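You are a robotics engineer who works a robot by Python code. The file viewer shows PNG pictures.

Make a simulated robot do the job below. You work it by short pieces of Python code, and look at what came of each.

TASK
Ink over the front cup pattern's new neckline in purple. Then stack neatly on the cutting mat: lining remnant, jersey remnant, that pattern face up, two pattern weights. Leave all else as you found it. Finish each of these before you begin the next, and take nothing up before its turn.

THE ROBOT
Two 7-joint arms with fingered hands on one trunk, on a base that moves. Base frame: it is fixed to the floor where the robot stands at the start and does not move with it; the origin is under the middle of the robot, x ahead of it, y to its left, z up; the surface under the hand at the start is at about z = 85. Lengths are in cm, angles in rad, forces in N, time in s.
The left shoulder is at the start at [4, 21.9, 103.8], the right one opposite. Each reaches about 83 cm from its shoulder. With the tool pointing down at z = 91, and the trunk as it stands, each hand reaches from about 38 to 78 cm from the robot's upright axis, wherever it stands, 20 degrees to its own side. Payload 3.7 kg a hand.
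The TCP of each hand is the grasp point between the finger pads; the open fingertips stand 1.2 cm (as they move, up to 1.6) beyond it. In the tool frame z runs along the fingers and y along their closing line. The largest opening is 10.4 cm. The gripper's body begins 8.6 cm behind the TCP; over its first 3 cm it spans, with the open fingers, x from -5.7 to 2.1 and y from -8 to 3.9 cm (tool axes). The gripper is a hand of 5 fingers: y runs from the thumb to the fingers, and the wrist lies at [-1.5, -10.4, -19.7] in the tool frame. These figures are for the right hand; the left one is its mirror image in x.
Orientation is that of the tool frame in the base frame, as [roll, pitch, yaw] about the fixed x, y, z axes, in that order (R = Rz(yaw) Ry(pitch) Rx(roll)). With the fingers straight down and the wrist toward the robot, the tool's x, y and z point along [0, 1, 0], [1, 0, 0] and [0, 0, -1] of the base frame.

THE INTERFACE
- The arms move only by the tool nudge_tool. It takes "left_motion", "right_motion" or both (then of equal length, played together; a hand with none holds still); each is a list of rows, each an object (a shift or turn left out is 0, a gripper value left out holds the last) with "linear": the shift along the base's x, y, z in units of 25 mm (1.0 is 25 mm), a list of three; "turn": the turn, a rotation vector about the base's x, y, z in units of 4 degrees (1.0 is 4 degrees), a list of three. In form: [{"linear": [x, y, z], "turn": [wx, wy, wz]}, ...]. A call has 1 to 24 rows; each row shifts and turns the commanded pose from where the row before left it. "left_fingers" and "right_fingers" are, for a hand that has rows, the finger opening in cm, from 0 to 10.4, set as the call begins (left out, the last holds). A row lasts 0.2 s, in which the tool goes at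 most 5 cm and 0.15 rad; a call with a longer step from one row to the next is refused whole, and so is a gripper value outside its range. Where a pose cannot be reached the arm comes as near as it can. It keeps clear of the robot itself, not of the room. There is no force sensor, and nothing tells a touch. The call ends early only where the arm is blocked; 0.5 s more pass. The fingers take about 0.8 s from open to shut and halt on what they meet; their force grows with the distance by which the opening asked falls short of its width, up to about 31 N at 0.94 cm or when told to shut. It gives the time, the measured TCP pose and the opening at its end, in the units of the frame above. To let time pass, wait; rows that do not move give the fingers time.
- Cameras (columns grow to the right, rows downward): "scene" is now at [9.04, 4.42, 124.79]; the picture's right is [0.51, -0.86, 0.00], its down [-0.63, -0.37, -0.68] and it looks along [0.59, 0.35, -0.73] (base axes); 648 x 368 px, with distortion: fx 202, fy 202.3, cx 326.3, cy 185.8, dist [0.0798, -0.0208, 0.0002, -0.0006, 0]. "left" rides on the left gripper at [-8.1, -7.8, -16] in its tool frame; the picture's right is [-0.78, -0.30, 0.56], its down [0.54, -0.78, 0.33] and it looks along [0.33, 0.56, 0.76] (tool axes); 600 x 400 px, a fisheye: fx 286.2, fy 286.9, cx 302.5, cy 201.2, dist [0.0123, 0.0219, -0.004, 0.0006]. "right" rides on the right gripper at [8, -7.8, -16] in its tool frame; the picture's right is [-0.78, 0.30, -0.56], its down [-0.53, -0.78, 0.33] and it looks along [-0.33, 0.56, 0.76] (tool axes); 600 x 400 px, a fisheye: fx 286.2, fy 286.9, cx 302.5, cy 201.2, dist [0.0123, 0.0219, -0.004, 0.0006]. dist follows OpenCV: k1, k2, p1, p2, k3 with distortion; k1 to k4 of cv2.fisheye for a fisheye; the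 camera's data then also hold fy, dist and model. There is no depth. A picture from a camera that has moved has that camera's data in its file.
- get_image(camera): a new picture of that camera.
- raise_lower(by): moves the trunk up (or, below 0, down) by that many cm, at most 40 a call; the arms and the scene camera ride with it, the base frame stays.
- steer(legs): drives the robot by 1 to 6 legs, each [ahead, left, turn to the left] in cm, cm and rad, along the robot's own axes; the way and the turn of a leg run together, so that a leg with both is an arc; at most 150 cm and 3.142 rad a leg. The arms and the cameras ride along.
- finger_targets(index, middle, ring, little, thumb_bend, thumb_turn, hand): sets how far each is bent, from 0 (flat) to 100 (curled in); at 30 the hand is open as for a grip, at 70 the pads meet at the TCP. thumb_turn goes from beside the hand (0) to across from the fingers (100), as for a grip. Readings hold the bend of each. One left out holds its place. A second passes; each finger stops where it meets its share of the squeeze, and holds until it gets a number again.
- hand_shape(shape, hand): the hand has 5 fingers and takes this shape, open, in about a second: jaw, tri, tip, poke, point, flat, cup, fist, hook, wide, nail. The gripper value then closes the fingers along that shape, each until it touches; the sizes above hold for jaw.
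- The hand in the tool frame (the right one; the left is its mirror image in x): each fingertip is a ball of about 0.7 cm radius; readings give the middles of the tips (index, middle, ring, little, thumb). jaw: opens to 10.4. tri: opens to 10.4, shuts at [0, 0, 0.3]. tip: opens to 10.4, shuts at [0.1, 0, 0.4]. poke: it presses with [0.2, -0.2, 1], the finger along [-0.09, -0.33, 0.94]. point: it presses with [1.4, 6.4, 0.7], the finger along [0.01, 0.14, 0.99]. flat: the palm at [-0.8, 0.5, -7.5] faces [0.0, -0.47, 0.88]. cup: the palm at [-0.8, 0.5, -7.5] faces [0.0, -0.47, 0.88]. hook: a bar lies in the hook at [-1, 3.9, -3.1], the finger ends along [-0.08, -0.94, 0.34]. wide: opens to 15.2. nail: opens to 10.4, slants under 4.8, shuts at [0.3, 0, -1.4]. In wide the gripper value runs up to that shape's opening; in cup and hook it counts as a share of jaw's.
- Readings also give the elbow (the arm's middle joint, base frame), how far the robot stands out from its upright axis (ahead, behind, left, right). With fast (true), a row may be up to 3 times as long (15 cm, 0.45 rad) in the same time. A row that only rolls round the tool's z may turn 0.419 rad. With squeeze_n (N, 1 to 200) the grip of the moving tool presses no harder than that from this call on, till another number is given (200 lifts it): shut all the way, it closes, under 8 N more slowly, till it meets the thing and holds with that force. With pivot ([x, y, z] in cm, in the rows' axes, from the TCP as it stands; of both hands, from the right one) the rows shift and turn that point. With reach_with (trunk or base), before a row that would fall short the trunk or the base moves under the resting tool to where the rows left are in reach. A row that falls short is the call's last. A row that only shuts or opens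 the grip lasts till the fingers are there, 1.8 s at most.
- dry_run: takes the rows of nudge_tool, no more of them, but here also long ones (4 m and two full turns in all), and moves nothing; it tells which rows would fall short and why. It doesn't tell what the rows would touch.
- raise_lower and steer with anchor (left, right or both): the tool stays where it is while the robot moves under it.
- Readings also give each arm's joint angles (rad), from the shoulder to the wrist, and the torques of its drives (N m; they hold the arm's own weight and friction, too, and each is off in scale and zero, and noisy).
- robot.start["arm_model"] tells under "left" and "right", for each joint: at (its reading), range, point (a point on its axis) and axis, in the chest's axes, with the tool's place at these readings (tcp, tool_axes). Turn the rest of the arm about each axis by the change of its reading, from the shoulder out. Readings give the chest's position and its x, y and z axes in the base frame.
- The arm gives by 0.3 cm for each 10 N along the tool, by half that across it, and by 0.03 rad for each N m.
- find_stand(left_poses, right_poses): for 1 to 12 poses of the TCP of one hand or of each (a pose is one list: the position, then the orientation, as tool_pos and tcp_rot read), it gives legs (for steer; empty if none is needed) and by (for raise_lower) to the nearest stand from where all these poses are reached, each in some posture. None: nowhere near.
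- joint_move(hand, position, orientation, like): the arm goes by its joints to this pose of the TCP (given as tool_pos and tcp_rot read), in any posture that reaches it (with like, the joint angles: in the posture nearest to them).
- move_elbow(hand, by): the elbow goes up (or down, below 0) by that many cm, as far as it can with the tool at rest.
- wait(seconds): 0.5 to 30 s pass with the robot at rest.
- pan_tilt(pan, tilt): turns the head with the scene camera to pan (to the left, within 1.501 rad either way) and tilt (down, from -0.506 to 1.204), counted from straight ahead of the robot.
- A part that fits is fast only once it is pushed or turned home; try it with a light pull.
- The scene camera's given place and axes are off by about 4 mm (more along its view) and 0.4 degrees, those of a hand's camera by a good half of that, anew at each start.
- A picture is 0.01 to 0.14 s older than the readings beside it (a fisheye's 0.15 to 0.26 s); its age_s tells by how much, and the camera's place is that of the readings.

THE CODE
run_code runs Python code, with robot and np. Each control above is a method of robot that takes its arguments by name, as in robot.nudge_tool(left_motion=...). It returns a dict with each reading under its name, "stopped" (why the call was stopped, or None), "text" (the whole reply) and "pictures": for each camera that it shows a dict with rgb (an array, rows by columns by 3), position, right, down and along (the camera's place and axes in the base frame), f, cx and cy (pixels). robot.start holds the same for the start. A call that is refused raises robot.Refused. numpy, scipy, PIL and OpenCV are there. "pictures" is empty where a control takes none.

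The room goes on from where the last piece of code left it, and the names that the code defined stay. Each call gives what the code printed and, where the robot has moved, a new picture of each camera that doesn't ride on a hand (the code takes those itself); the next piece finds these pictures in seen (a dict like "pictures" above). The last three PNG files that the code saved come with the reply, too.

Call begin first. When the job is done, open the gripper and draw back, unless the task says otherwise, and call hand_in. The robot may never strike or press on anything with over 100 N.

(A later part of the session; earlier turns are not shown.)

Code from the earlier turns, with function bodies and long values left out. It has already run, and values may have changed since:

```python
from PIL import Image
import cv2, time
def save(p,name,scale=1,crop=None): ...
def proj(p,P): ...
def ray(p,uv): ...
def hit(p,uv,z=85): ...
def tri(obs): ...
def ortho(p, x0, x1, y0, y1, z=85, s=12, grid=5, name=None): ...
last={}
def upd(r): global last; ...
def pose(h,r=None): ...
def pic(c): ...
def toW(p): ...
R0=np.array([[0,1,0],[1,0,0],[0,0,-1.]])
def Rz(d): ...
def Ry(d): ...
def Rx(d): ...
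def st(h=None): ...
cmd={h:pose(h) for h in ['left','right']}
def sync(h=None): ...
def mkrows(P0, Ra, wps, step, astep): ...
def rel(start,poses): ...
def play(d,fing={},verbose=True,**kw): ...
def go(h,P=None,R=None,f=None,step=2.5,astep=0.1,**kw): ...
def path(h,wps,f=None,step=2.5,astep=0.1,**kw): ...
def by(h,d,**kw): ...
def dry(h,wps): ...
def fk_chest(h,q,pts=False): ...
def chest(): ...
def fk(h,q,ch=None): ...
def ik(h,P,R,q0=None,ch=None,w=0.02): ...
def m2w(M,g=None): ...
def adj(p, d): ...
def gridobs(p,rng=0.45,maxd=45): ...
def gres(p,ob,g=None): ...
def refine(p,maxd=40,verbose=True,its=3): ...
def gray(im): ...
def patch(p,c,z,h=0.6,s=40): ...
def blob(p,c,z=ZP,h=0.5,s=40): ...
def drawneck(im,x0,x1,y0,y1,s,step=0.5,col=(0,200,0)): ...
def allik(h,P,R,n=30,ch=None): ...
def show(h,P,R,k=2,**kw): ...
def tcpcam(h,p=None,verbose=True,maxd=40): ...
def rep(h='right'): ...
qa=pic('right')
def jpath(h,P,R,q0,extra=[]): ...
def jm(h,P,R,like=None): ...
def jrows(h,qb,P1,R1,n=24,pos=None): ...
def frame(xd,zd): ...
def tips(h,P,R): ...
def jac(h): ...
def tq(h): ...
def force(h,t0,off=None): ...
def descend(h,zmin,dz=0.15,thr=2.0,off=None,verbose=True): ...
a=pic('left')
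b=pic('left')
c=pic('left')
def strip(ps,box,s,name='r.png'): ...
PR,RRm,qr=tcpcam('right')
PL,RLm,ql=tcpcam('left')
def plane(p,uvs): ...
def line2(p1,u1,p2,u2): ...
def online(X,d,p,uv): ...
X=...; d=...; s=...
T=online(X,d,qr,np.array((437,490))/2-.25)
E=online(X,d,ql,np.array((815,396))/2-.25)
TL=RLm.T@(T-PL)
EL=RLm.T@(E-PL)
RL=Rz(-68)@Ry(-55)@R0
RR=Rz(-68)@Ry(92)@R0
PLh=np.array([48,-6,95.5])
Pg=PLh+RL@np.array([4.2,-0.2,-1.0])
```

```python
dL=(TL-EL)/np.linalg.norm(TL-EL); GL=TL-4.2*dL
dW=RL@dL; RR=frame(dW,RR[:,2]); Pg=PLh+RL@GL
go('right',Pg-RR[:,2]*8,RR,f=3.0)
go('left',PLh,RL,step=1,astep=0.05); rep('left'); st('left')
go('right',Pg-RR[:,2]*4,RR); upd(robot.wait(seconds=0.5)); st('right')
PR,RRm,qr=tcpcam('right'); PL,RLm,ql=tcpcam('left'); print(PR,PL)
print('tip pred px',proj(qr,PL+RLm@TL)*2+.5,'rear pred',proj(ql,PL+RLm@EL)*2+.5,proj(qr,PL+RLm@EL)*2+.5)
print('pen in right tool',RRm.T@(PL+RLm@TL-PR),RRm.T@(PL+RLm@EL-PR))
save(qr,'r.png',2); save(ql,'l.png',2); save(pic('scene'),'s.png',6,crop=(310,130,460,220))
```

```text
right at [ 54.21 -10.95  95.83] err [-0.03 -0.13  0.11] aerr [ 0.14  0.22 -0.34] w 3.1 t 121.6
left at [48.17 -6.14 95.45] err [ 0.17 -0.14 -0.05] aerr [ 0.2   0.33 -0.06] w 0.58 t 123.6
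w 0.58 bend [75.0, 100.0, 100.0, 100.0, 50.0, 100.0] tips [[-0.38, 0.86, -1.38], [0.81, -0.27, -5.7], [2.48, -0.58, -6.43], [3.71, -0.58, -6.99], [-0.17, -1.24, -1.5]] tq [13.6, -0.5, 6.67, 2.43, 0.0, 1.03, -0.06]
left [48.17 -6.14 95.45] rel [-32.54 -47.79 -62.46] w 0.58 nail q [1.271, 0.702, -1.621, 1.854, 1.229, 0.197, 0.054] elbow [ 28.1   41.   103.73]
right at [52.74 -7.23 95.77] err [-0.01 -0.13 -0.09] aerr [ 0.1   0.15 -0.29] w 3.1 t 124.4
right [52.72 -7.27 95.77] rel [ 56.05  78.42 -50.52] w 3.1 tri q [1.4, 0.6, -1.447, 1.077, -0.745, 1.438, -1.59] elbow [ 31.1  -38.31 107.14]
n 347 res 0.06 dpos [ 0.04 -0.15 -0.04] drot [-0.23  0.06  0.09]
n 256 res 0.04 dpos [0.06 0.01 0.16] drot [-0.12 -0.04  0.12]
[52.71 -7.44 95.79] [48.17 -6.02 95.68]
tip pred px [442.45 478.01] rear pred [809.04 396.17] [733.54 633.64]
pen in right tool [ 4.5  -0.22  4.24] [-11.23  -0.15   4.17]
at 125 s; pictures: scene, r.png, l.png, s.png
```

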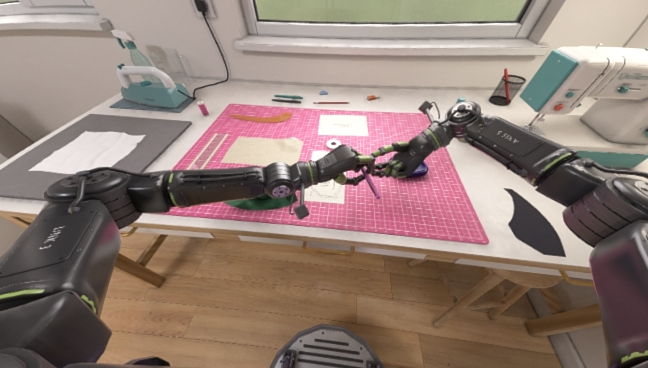

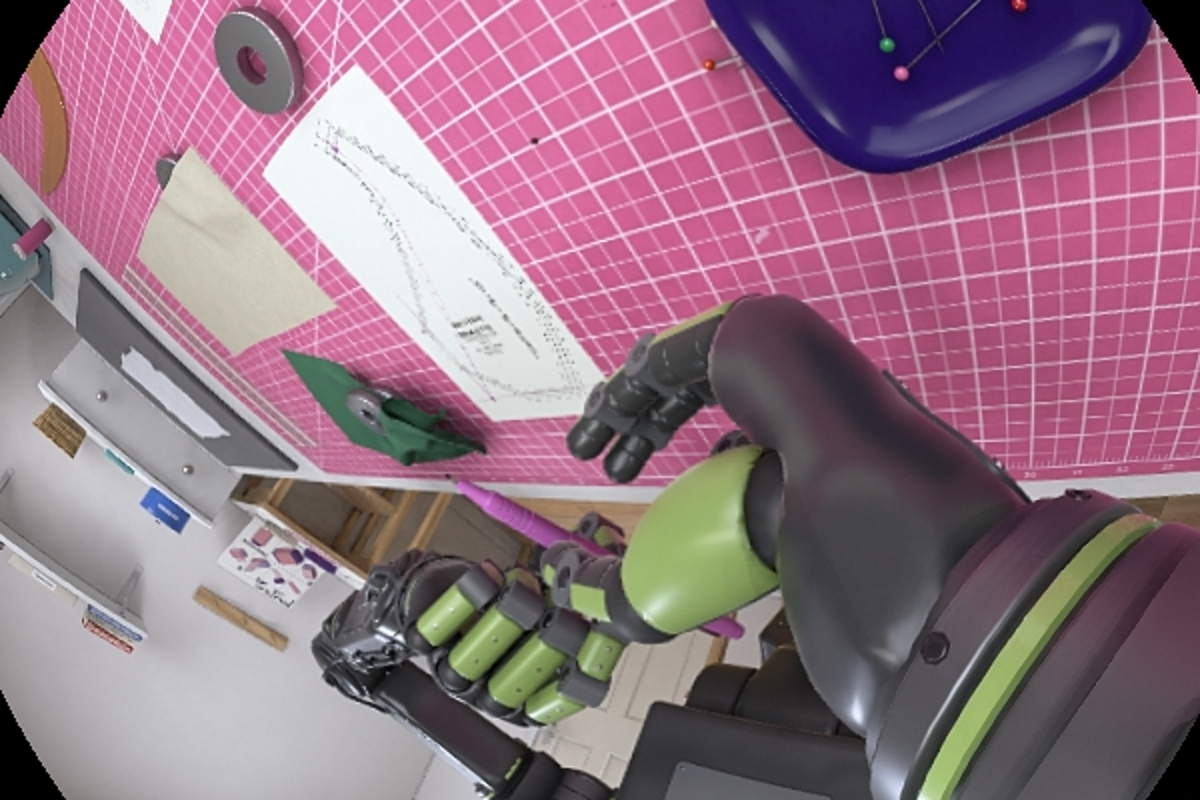

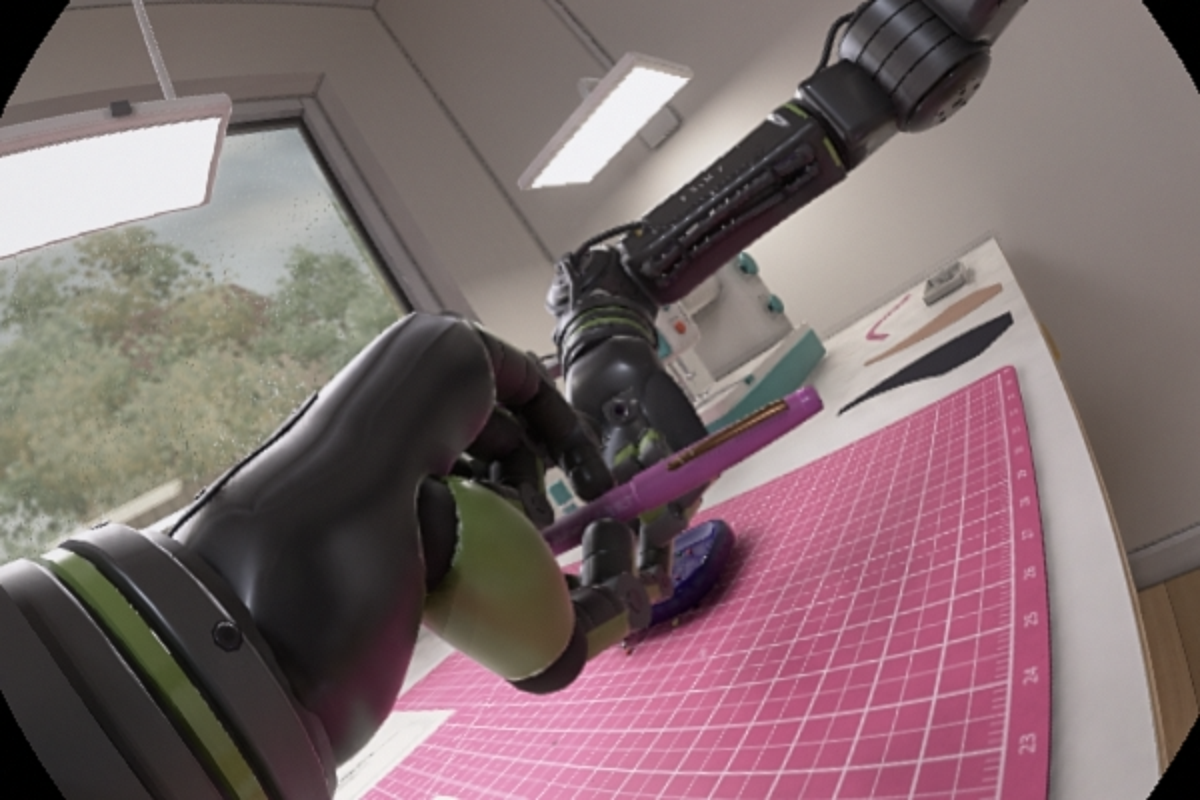

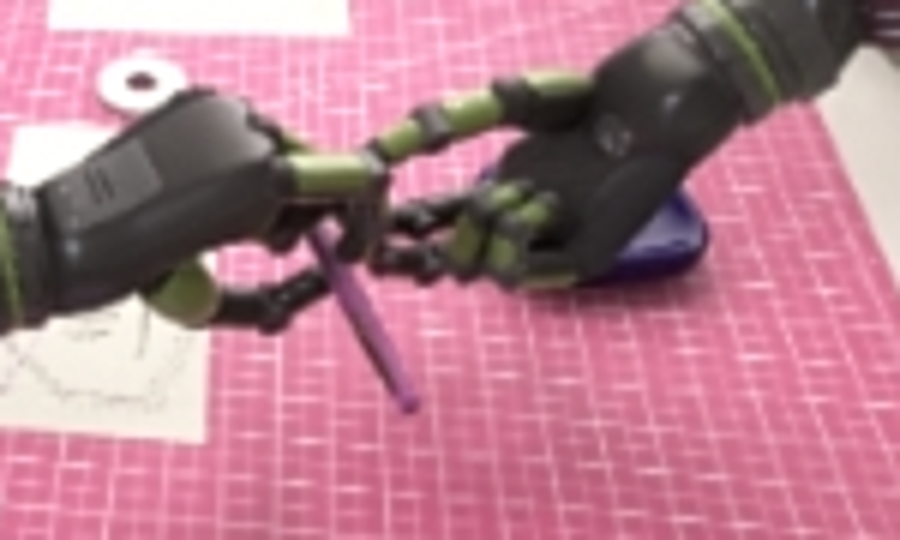

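```python
by('right',RR@np.array([0.2,-0.2,2.2]),step=0.8); upd(robot.wait(seconds=0.5)); a=pic('right'); rep(); rep('left')
by('right',RR@np.array([0,0,2.0]),step=0.5); upd(robot.wait(seconds=0.5)); rep(); rep('left')
PR,RRm,qr=tcpcam('right'); PL,RLm,ql=tcpcam('left')
print('pen in right tool',RRm.T@(PL+RLm@TL-PR),RRm.T@(PL+RLm@EL-PR))
strip([a,qr],(200,180,400,360),4); save(ql,'l.png',4,crop=(240,160,440,340)); save(pic('scene'),'s.png',6,crop=(310,130,460,220))
```

```text
right at [52.1  -5.06 96.22] err [-0.02 -0.06  0.08] aerr [ 0.08  0.2  -0.23] w 3.1 t 126.0
w 3.1 bend [58.0, 58.0, 95.0, 96.0, 58.0, 100.0] tips [[0.86, 2.22, 0.43], [-0.97, 2.17, 0.42], [-2.56, -0.69, -5.56], [-3.57, -0.78, -6.08], [-0.05, -2.15, 0.29]] tq [16.44, 0.16, 7.66, -0.15, 0.9, -0.13, -0.02]
w 0.58 bend [75.0, 100.0, 100.0, 100.0, 50.0, 100.0] tips [[-0.38, 0.86, -1.38], [0.81, -0.27, -5.7], [2.48, -0.58, -6.43], [3.71, -0.58, -6.99], [-0.17, -1.24, -1.5]] tq [13.99, 0.09, 6.24, 2.42, -0.01, 1.13, -0.03]
right at [51.47 -3.25 96.24] err [ 0.09 -0.1   0.03] aerr [ 0.15  0.35 -0.45] w 2.96 t 127.9
w 3.08 bend [58.0, 58.0, 95.0, 96.0, 58.0, 100.0] tips [[0.86, 2.22, 0.43], [-0.97, 2.17, 0.42], [-2.56, -0.69, -5.56], [-3.57, -0.78, -6.08], [0.09, -2.28, 0.27]] tq [16.47, -1.7, 8.05, 1.3, 1.29, 0.4, -0.18]
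w 0.59 bend [75.0, 100.0, 100.0, 100.0, 50.0, 100.0] tips [[-0.38, 0.86, -1.38], [0.81, -0.27, -5.7], [2.48, -0.58, -6.43], [3.6, -0.67, -6.92], [-0.17, -1.24, -1.5]] tq [13.8, 0.31, 6.35, 1.29, 0.13, 0.87, -0.05]
n 333 res 0.06 dpos [ 0.   -0.02 -0.06] drot [-0.26  0.04 -0.04]
n 259 res 0.04 dpos [ 0.07 -0.09  0.25] drot [-0.03 -0.14  0.11]
pen in right tool [ 4.04 -0.   -0.13] [-11.69   0.14  -0.33]
at 128 s; pictures: scene, r.png, l.png, s.png
```

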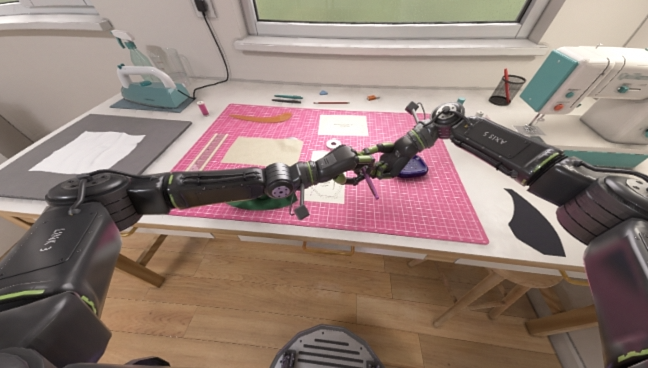

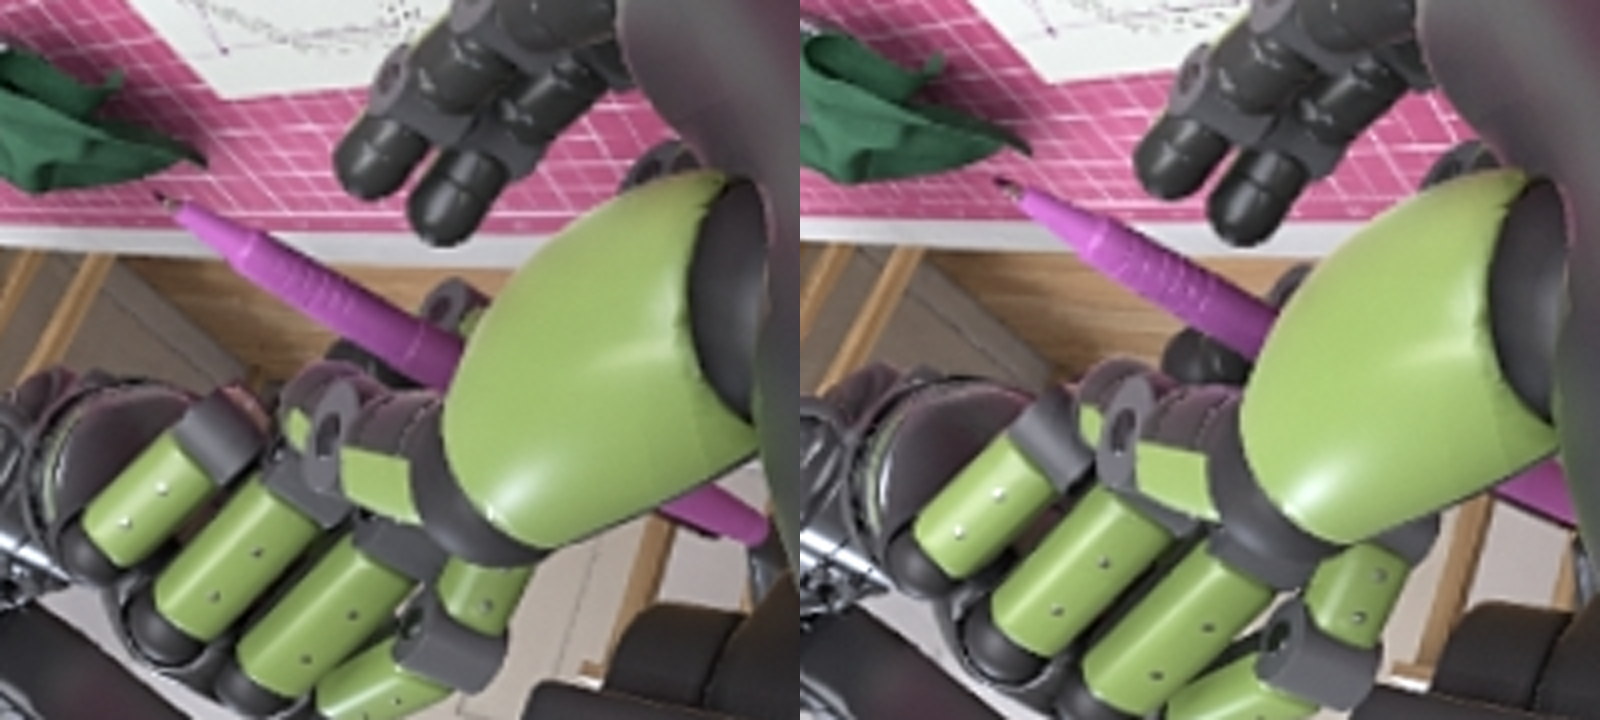

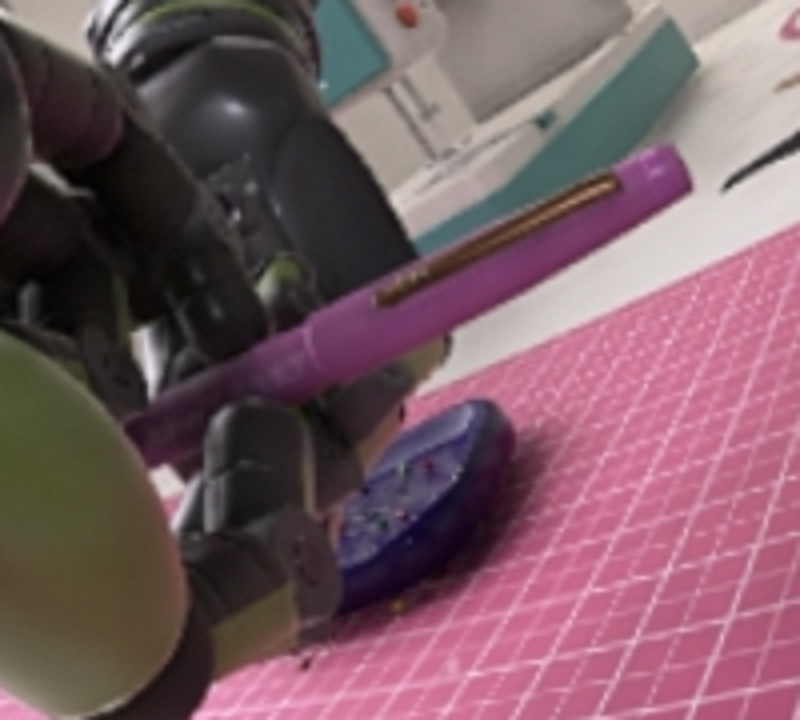

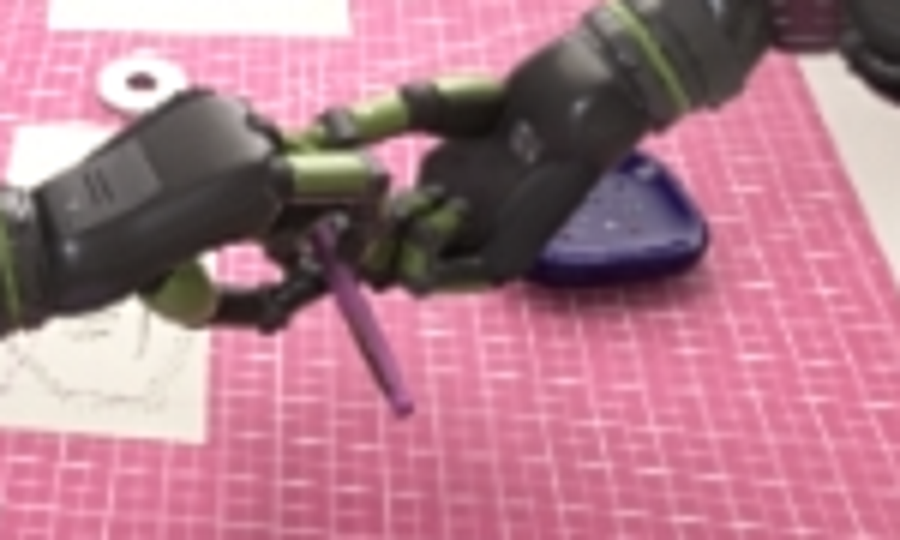

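```python
by('right',RR@np.array([-0.1,0,-0.22]),f=1.8); rep()
a=pic('right')
go('right',f=0,squeeze_n=15); upd(robot.wait(seconds=0.5)); rep(); rep('left')
b=pic('right'); strip([a,b],(200,180,400,360),4); save(pic('left'),'l.png',4,crop=(240,160,440,340))
```

```text
right at [51.28 -3.38 96.1 ] err [-0.09  0.01 -0.1 ] aerr [0.12 0.1  0.17] w 2.16 t 129.1
w 2.16 bend [64.0, 65.0, 96.0, 97.0, 62.0, 100.0] tips [[0.79, 1.58, 0.3], [-0.87, 1.59, 0.27], [-2.46, -0.75, -5.61], [-3.61, -0.73, -6.29], [0.13, -1.52, 0.2]] tq [15.93, 0.69, 7.64, -0.01, 0.79, -0.24, -0.02]
right at [51.25 -3.42 96.12] err [-0.11 -0.04 -0.08] aerr [0.09 0.02 0.06] w 0.05 t 130.4
w 0.05 bend [71.0, 72.0, 99.0, 100.0, 71.0, 100.0] tips [[0.91, 0.31, 0.32], [-0.78, 0.18, 0.2], [-2.49, -0.7, -6.08], [-3.68, -0.7, -6.77], [0.12, -0.44, 0.11]] tq [16.22, 0.66, 7.75, -0.23, 0.69, -0.19, 0.01]
w 0.58 bend [75.0, 99.0, 100.0, 100.0, 50.0, 100.0] tips [[-0.38, 0.86, -1.38], [0.87, -0.32, -5.62], [2.49, -0.44, -6.28], [3.75, -0.59, -6.88], [-0.17, -1.24, -1.5]] tq [14.79, 0.39, 6.32, 2.45, -0.08, 1.32, 0.01]
at 131 s; pictures: scene, r.png, l.png
```

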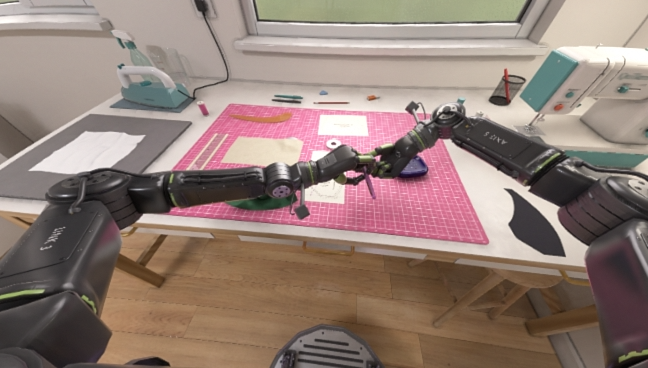

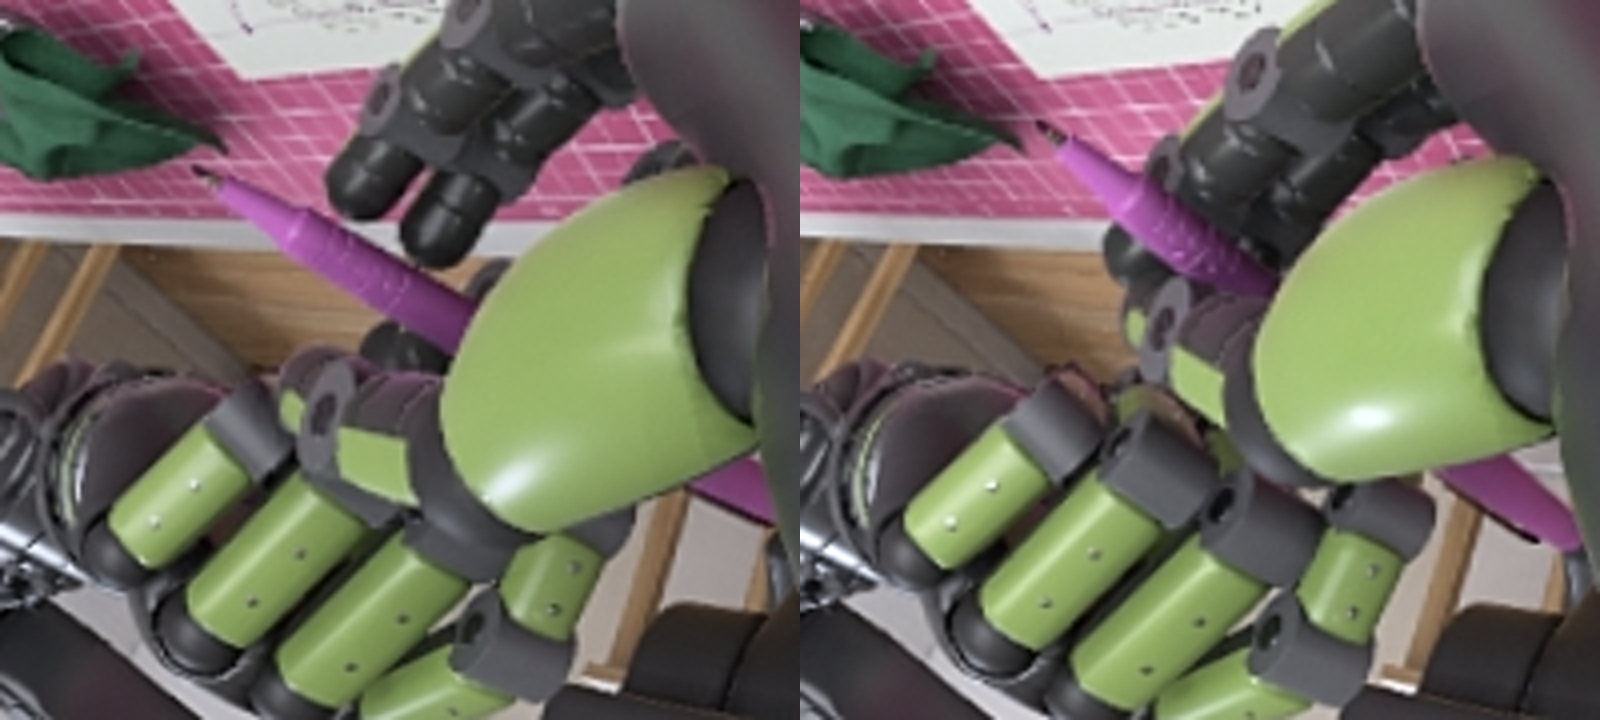

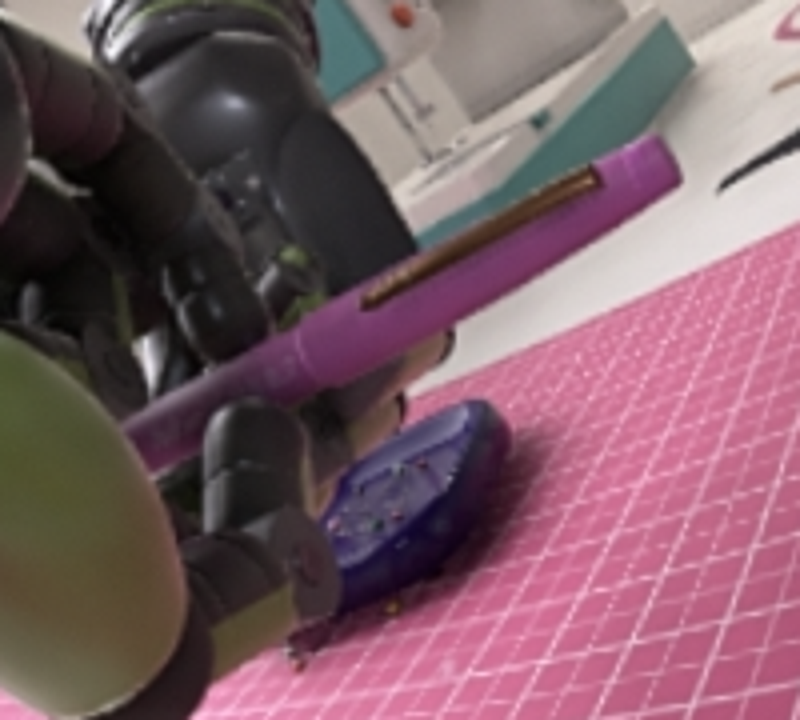

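```python
def camtool(h,p,r=None):
    P,R=pose(h,r); q=dict(p); q['position']=R.T@(p['position']-P)
    for k in ['right','down','along']: q[k]=R.T@p[k]
    q.pop('rgb'); return q
CT={'right':camtool('right',b),'left':camtool('left',pic('left'))}
print(CT['right']['position'],CT['left']['position'])
def onx(h,uv,x):
    c=CT[h]; d=ray(c,uv)[0]; return c['position']+d*(x-c['position'][0])/d[0]
def s4(u,v,ox=200,oy=180,s=4): return np.array([ox+(u+.5)/s-.5,oy+(v+.5)/s-.5])
print('index DIP',onx('right',s4(383,98),1.6),'PIP',onx('right',s4(462,15),1.7),'tip',onx('right',s4(362,185),0.8))
print('thumb IP',onx('right',s4(325,412),1.1))
def circ(im,c,X,r,col,ox,oy,s):
    uv=proj(c,np.array(X,float)); rr=r/np.linalg.norm(np.array(X)-c['position'])*286
    cv2.circle(im,(int((uv[0]-ox+.5)*s),int((uv[1]-oy+.5)*s)),int(rr*s),col,1)
im=cv2.resize(a['rgb'][180:340,230:390],None,fx=6,fy=6,interpolation=cv2.INTER_CUBIC)
for X in [[0.79,1.58,0.3],[-0.87,1.59,0.27],[0.13,-1.52,0.2]]: circ(im,CT['right'],X,0.72,(255,255,0),230,180,6)
for X in [[3.95,0,0.1],[2,0,0.1],[0,0,0.1]]: circ(im,CT['right'],X,0.1,(0,255,255),230,180,6)
Image.fromarray(im).save('r.png')
PR,RRm,qr=tcpcam('right'); PL,RLm,ql=tcpcam('left')
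X,d,s=line2(qr,[s4(1037-800,121),s4(1142-800,200),s4(1265-800,280),s4(1585-800,525)],ql,[s4(672,158,240,160),s4(305,358,240,160),s4(140,440,240,160)])
T=online(X,d,qr,s4(1037-800,121)); E=online(X,d,ql,s4(672,158,240,160)); print(s,np.linalg.norm(T-E),'right tool',RRm.T@(T-PR),RRm.T@(E-PR),'left tool',RLm.T@(T-PL),RLm.T@(E-PL))
```

```text
[  8.25  -7.75 -15.77] [ -7.99  -7.87 -15.86]
index DIP [1.6  3.51 0.34] PIP [ 1.7   4.34 -1.83] tip [0.8  2.52 1.68]
thumb IP [ 1.1  -2.62 -0.81]
n 333 res 0.06 dpos [-0.01 -0.22  0.03] drot [-0.29 -0.04  0.09]
n 257 res 0.04 dpos [ 0.04 -0.06  0.33] drot [-0.11 -0.03  0.17]
0.6358449944469762 15.95170401214315 right tool [ 4.44  0.34 -1.72] [-11.37   0.16   0.44] left tool [8.29 0.54 0.21] [-7.5  -1.18 -1.31]
at 131 s; pictures: r.png
```

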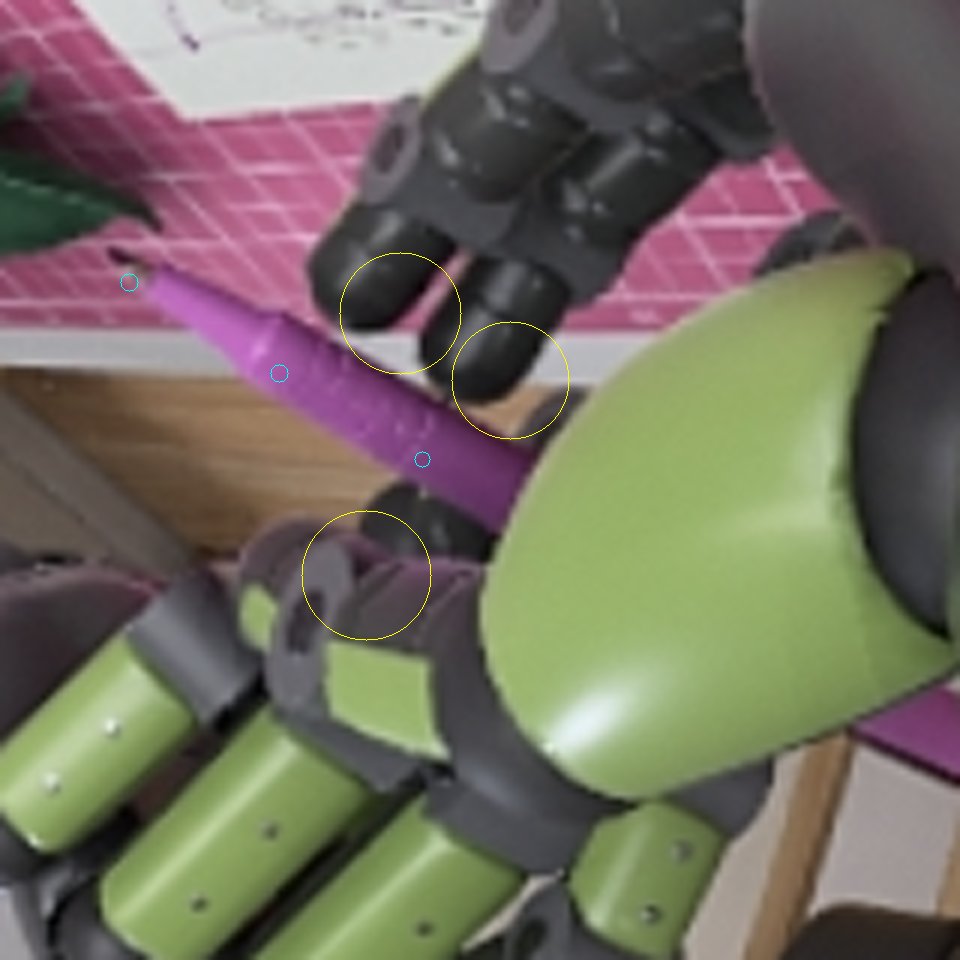

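```python
def orth(M):
    U,_,V=np.linalg.svd(M); return U@V
MT={'right':(np.array([8,-7.8,-16.]),orth(np.array([CT['right'][k] for k in ['right','down','along']]).T)),
    'left':(np.array([-8.1,-7.8,-16.]),orth(np.array([CT['left'][k] for k in ['right','down','along']]).T))}
print(MT)
for h in MT:
    CT[h]['position']=MT[h][0]; CT[h]['right'],CT[h]['down'],CT[h]['along']=MT[h][1].T
def toolof(h,q):
    R=np.array([q['right'],q['down'],q['along']]).T@MT[h][1].T; return q['position']-R@MT[h][0],R
def tcpcam(h,p=None,verbose=False,maxd=40):
    p=p or pic(h); q=refine(p,verbose=verbose,maxd=maxd); return toolof(h,q)+(q,)
P1,R1,q1=tcpcam('right',qa,True); print('tool at 1st grasp',P1)
T1=hit(q1,s4(92,217,200,160,3.5),85.68); M1=hit(q1,s4(285,325,200,160,3.5),85.68); print(R1.T@(T1-P1),R1.T@(M1-P1))
PR,RRm=toolof('right',qr); print('now',RRm.T@(T-PR),RRm.T@(E-PR))
im=cv2.resize(qa['rgb'][180:320,210:370],None,fx=6,fy=6,interpolation=cv2.INTER_CUBIC)
for X in [[0.82,0.71,0.4],[-0.87,0.74,0.41],[0.08,-1.18,0.39]]: circ(im,CT['right'],X,0.72,(255,255,0),210,180,6)
Image.fromarray(im).save('r.png')
im=cv2.resize(qr['rgb'][180:320,210:370],None,fx=6,fy=6,interpolation=cv2.INTER_CUBIC)
for X in np.array(last['right_fingertips'])[[0,1,4]]: circ(im,CT['right'],X,0.72,(255,255,0),210,180,6)
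Image.fromarray(im).save('r2.png')
```

```text
{'right': (array([  8. ,  -7.8, -16. ]), array([[-0.78, -0.54, -0.33],
       [ 0.29, -0.78,  0.56],
       [-0.56,  0.33,  0.76]])), 'left': (array([ -8.1,  -7.8, -16. ]), array([[-0.78,  0.54,  0.33],
       [-0.3 , -0.78,  0.56],
       [ 0.56,  0.33,  0.76]]))}
n 479 res 0.07 dpos [-0.15  0.21  0.15] drot [ 0.11 -0.13  0.  ]
tool at 1st grasp [61.2  -9.07 86.53]
[ 5.1  -0.24  0.86] [ 0.72 -0.08  0.85]
now [ 4.19  0.28 -1.95] [-11.62   0.11   0.21]
at 131 s; pictures: r.png, r2.png
```

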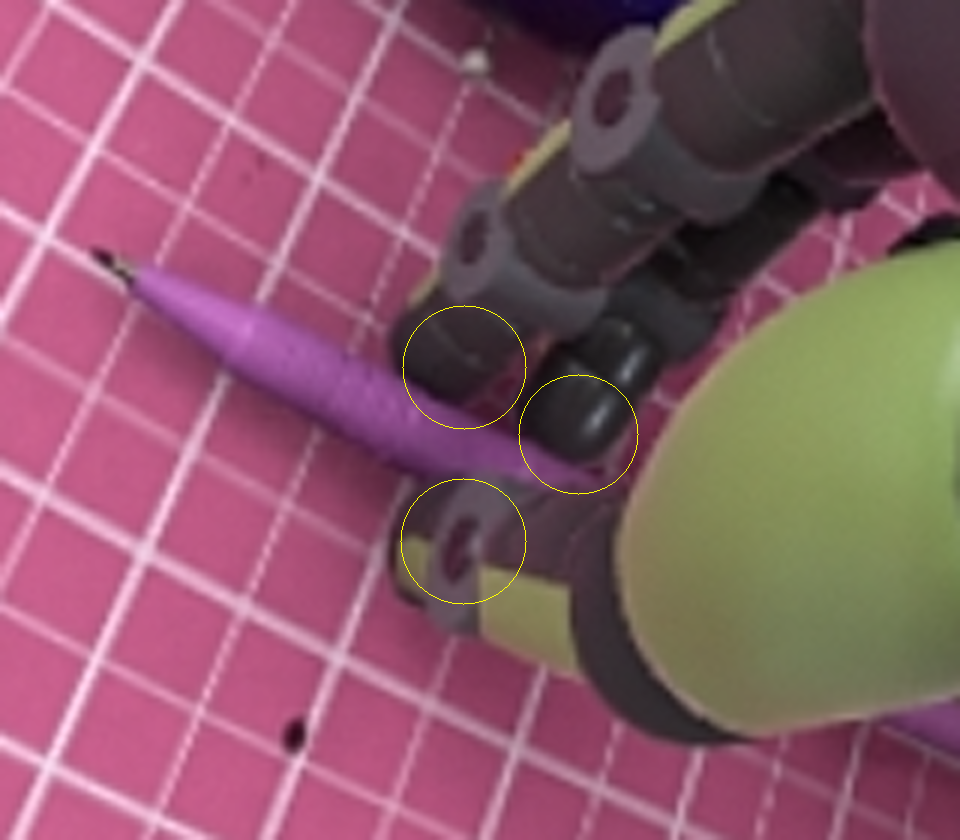

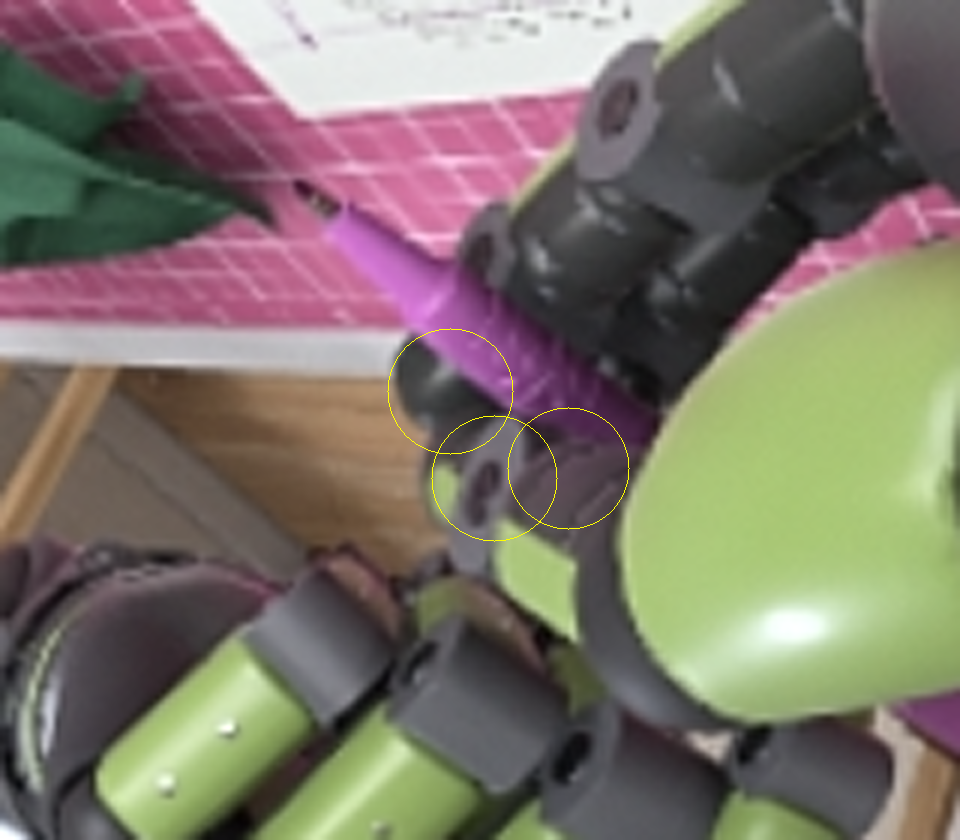

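```python
go('right',f=2.4); upd(robot.wait(seconds=0.5)); rep(); rep('left')
def penaxis(p,seg,half=9,n=14):
    # centre-line of the purple pen between two pixel points
    a,b=np.array(seg[0],float),np.array(seg[1],float); t=(b-a)/np.linalg.norm(b-a); nn=np.array([-t[1],t[0]]); out=[]
    im=p['rgb'].astype(float); m=(im[...,2]-im[...,1])/(im[...,1]+im[...,2]+10)
    return m
PR,RRm,qr=tcpcam('right'); PL,RLm,ql=tcpcam('left')
def gridimg(p,box,s,name,step=10):
    im=cv2.resize(p['rgb'][box[1]:box[3],box[0]:box[2]],None,fx=s,fy=s,interpolation=cv2.INTER_CUBIC)
    if name: Image.fromarray(im).save(name)
    return im
gridimg(qr,(210,180,410,340),5,'r.png'); gridimg(ql,(250,170,450,330),5,'l.png');
```

```text
right at [51.27 -3.48 96.04] err [-0.09 -0.1  -0.16] aerr [ 0.11 -0.03 -0.  ] w 2.53 t 132.4
w 2.53 bend [61.0, 61.0, 95.0, 96.0, 60.0, 100.0] tips [[0.9, 1.91, 0.45], [-0.78, 1.75, 0.35], [-2.56, -0.67, -5.65], [-3.58, -0.96, -6.21], [0.08, -1.88, 0.24]] tq [17.79, -0.91, 9.01, 0.66, 1.64, 0.06, -0.08]
w 0.58 bend [75.0, 99.0, 100.0, 100.0, 50.0, 100.0] tips [[-0.38, 0.86, -1.38], [0.87, -0.32, -5.62], [2.49, -0.44, -6.28], [3.75, -0.59, -6.88], [-0.17, -1.24, -1.5]] tq [12.54, 1.02, 5.7, 1.52, 0.13, 0.4, -0.01]
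at 133 s; pictures: scene, r.png, l.png
```

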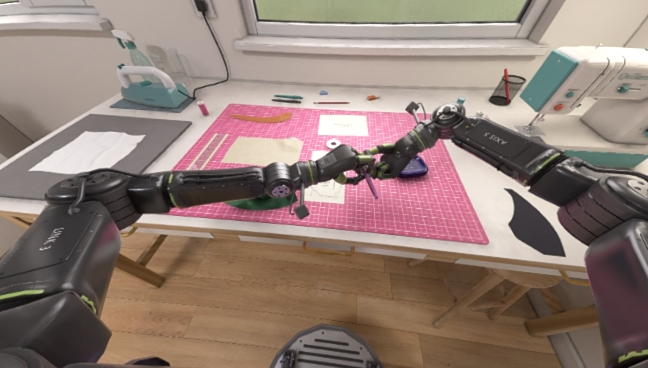

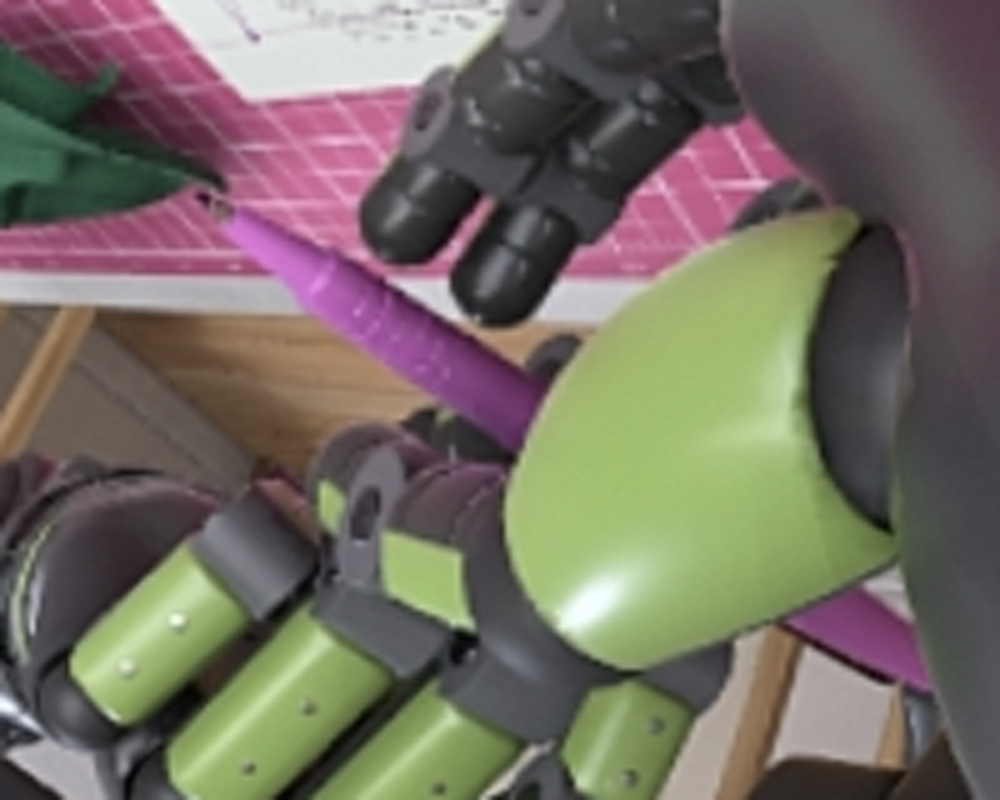

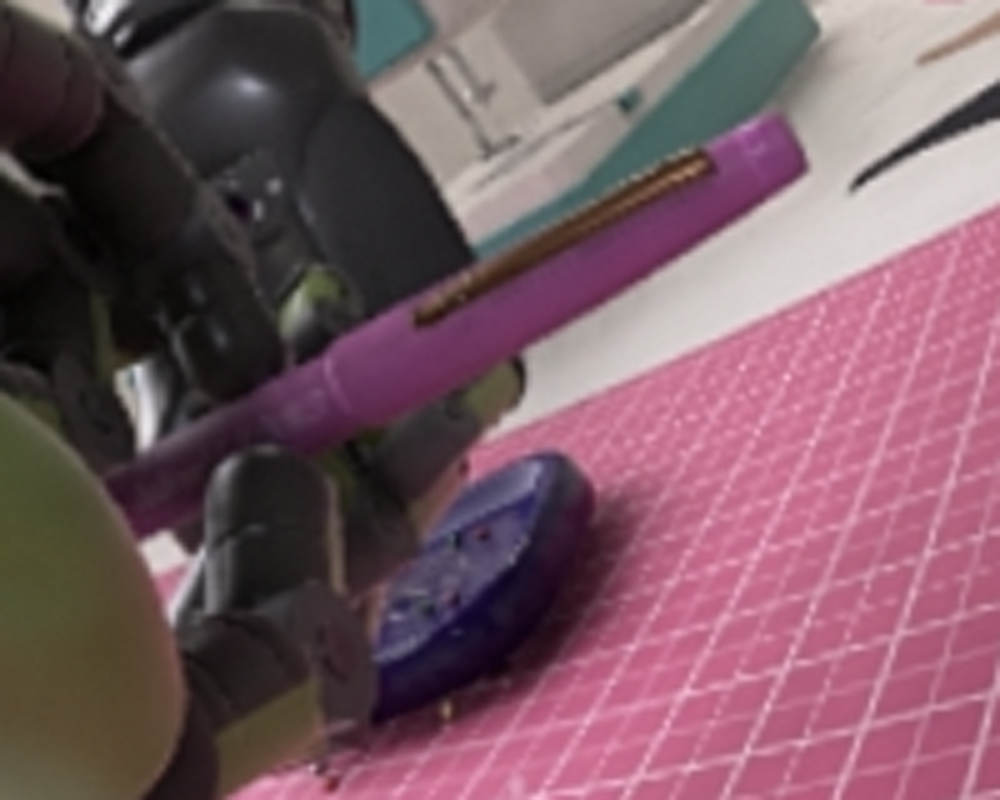

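```python
def r5(u,v): return s4(u,v,210,180,5)
def l5(u,v): return s4(u,v,250,170,5)
X,d,s=line2(qr,[r5(197,194),r5(318,284),r5(520,413),r5(850,630)],ql,[l5(793,140),l5(342,386),l5(135,500)])
T=online(X,d,qr,r5(197,194)); E=online(X,d,ql,l5(793,140)); print(s,np.linalg.norm(T-E))
TR=RRm.T@(T-PR); ER=RRm.T@(E-PR); TL=RLm.T@(T-PL); EL=RLm.T@(E-PL); print('right',TR,ER,'left',TL,EL)
def align(goal=(0.15,0.35),dist=4.1,roll=0,**kw):
    PR,RRm,qr=tcpcam('right'); PL,RLm,ql=tcpcam('left')
    T=PL+RLm@TL; E=PL+RLm@EL; d=(T-E)/np.linalg.norm(T-E)
    Rn=frame(d,RRm[:,2])@Rx(roll); Pn=T-Rn@np.array([dist,goal[0],goal[1]])
    print('pen in right',RRm.T@(T-dist*d-PR),RRm.T@d,'move',Pn-PR)
    go('right',cmd['right'][0]+Pn-PR,Rn@RRm.T@cmd['right'][1],step=0.4,astep=0.04,**kw); upd(robot.wait(seconds=0.5)); rep()
print(RRm@Rx(-8)[:,2],RRm[:,2])
```

```text
0.5852220729254607 15.968934284794418
right [ 4.23 -0.03 -0.84] [-11.68  -0.17   0.56] left [ 8.2   0.14 -0.79] [-7.69 -1.15 -1.7 ]
[-0.36  0.93 -0.1 ] [-0.37  0.93  0.04]
at 133 s; pictures: none, as the robot has not moved
```

```python
align(roll=5); align()
PR,RRm,qr=tcpcam('right'); PL,RLm,ql=tcpcam('left')
T=PL+RLm@TL; E=PL+RLm@EL; d=(T-E)/np.linalg.norm(T-E); print(RRm.T@(T-4.1*d-PR),RRm.T@d)
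im=gridimg(qr,(210,180,410,340),5,None)
for t in [0,2,4,13,15.9]: circ(im,qr,T-t*d,0.08,(0,255,255),210,180,5)
for X in np.array(last['right_fingertips'])[[0,1,4]]: circ(im,CT['right'],X,0.65,(255,255,0),210,180,5)
Image.fromarray(im).save('r.png')
im=gridimg(ql,(250,170,450,330),5,None)
for t in [7,9.9,13,15.9]: circ(im,ql,T-t*d,0.08,(0,255,255),250,170,5)
Image.fromarray(im).save('l.png')
```

```text
pen in right [ 0.15 -0.06 -0.48] [ 1.    0.01 -0.09] move [ 0.42 -0.74  0.15]
right at [51.79 -4.25 96.29] err [ 0.01 -0.12 -0.06] aerr [ 0.35  0.05 -0.08] w 2.28 t 134.2
w 2.65 bend [61.0, 61.0, 95.0, 96.0, 59.0, 100.0] tips [[0.9, 1.91, 0.45], [-0.78, 1.75, 0.35], [-2.56, -0.67, -5.65], [-3.58, -0.96, -6.21], [-0.07, -2.12, 0.37]] tq [15.4, -0.2, 7.81, 0.48, 0.85, -0.25, 0.0]
pen in right [-0.04  0.52  0.43] [1. 0. 0.] move [-0.06  0.12 -0.36]
right at [51.54 -4.12 96.03] err [-0.18 -0.11  0.04] aerr [ 0.11 -0.13 -0.13] w 2.42 t 135.4
w 2.42 bend [61.0, 61.0, 95.0, 96.0, 61.0, 100.0] tips [[0.9, 1.91, 0.45], [-0.78, 1.75, 0.35], [-2.56, -0.67, -5.65], [-3.58, -0.96, -6.21], [0.02, -2.0, 0.3]] tq [16.08, 0.3, 7.98, 0.14, 0.93, -0.17, 0.02]
[0.04 0.03 0.28] [ 1.  0. -0.]
at 136 s; pictures: scene, r.png, l.png
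```

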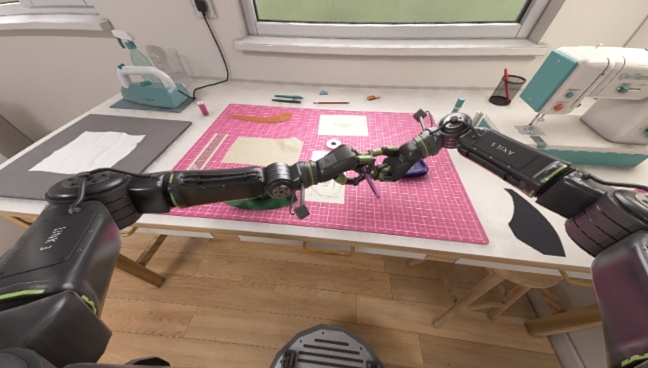

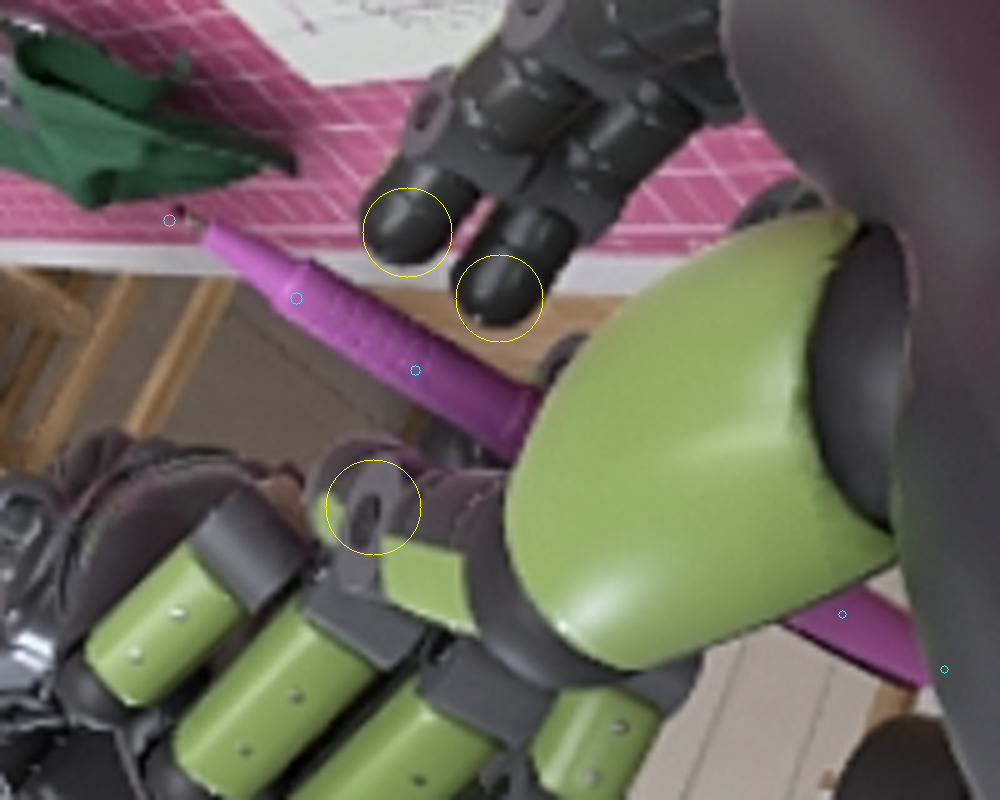

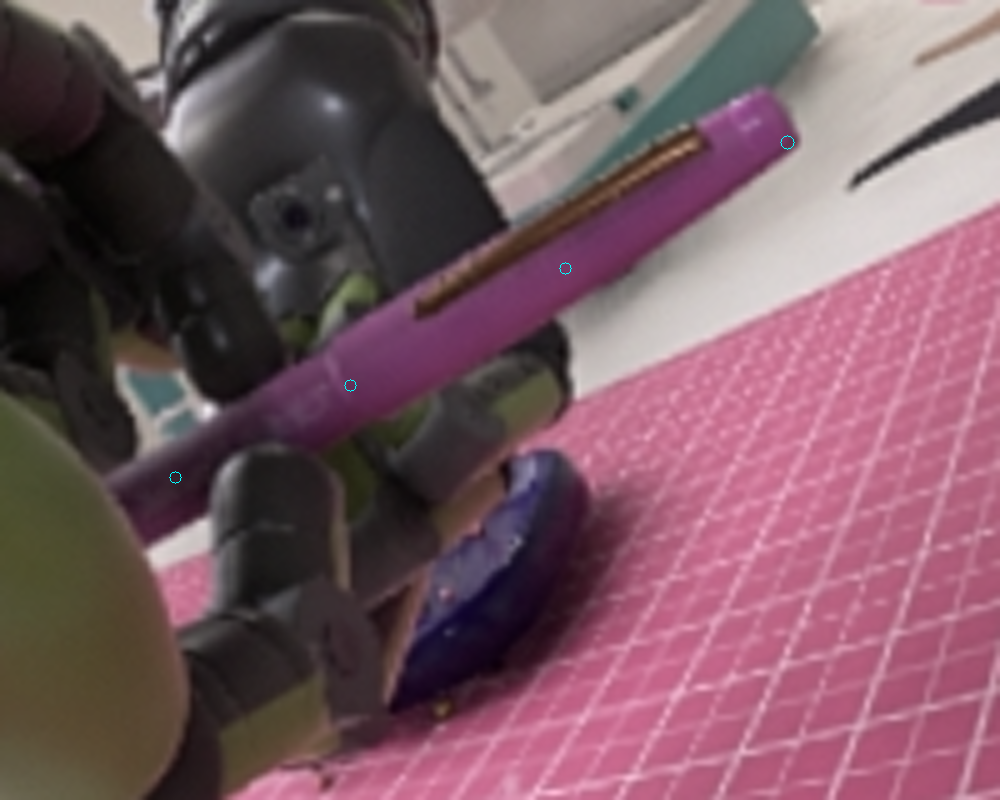

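```python
rep('left')
X,d,s=line2(qr,[r5(172,211),r5(297,282),r5(515,418),r5(850,628)],ql,[l5(781,113),l5(342,386),l5(135,507)])
T=online(X,d,qr,r5(172,211)); E=online(X,d,ql,l5(781,113)); print(s,np.linalg.norm(T-E))
TR=RRm.T@(T-PR); ER=RRm.T@(E-PR); TL=RLm.T@(T-PL); EL=RLm.T@(E-PL); print('right',TR,ER,'left',TL,EL)
d=(T-E)/np.linalg.norm(T-E); print(RRm.T@(T-4.1*d-PR),RRm.T@d, 'at left grip',RLm.T@(T-8.6*d-PL))
save(pic('scene'),'s.png',8,crop=(330,135,440,210))
```

```text
w 0.59 bend [75.0, 99.0, 100.0, 100.0, 50.0, 100.0] tips [[-0.38, 0.86, -1.38], [0.78, -0.28, -5.7], [2.54, -0.53, -6.33], [3.67, -0.52, -6.87], [-0.37, -1.27, -1.47]] tq [13.98, 0.0, 6.31, 2.35, 0.02, 1.13, -0.03]
0.4719286064437995 15.925514346863391
right [4.07 0.4  0.61] [-11.83  -0.3    0.  ] left [ 8.18 -0.35 -0.91] [-7.73 -0.76 -1.59]
[-0.03  0.22  0.45] [1.   0.04 0.04] at left grip [-0.41 -0.57 -1.28]
at 136 s; pictures: s.png
```

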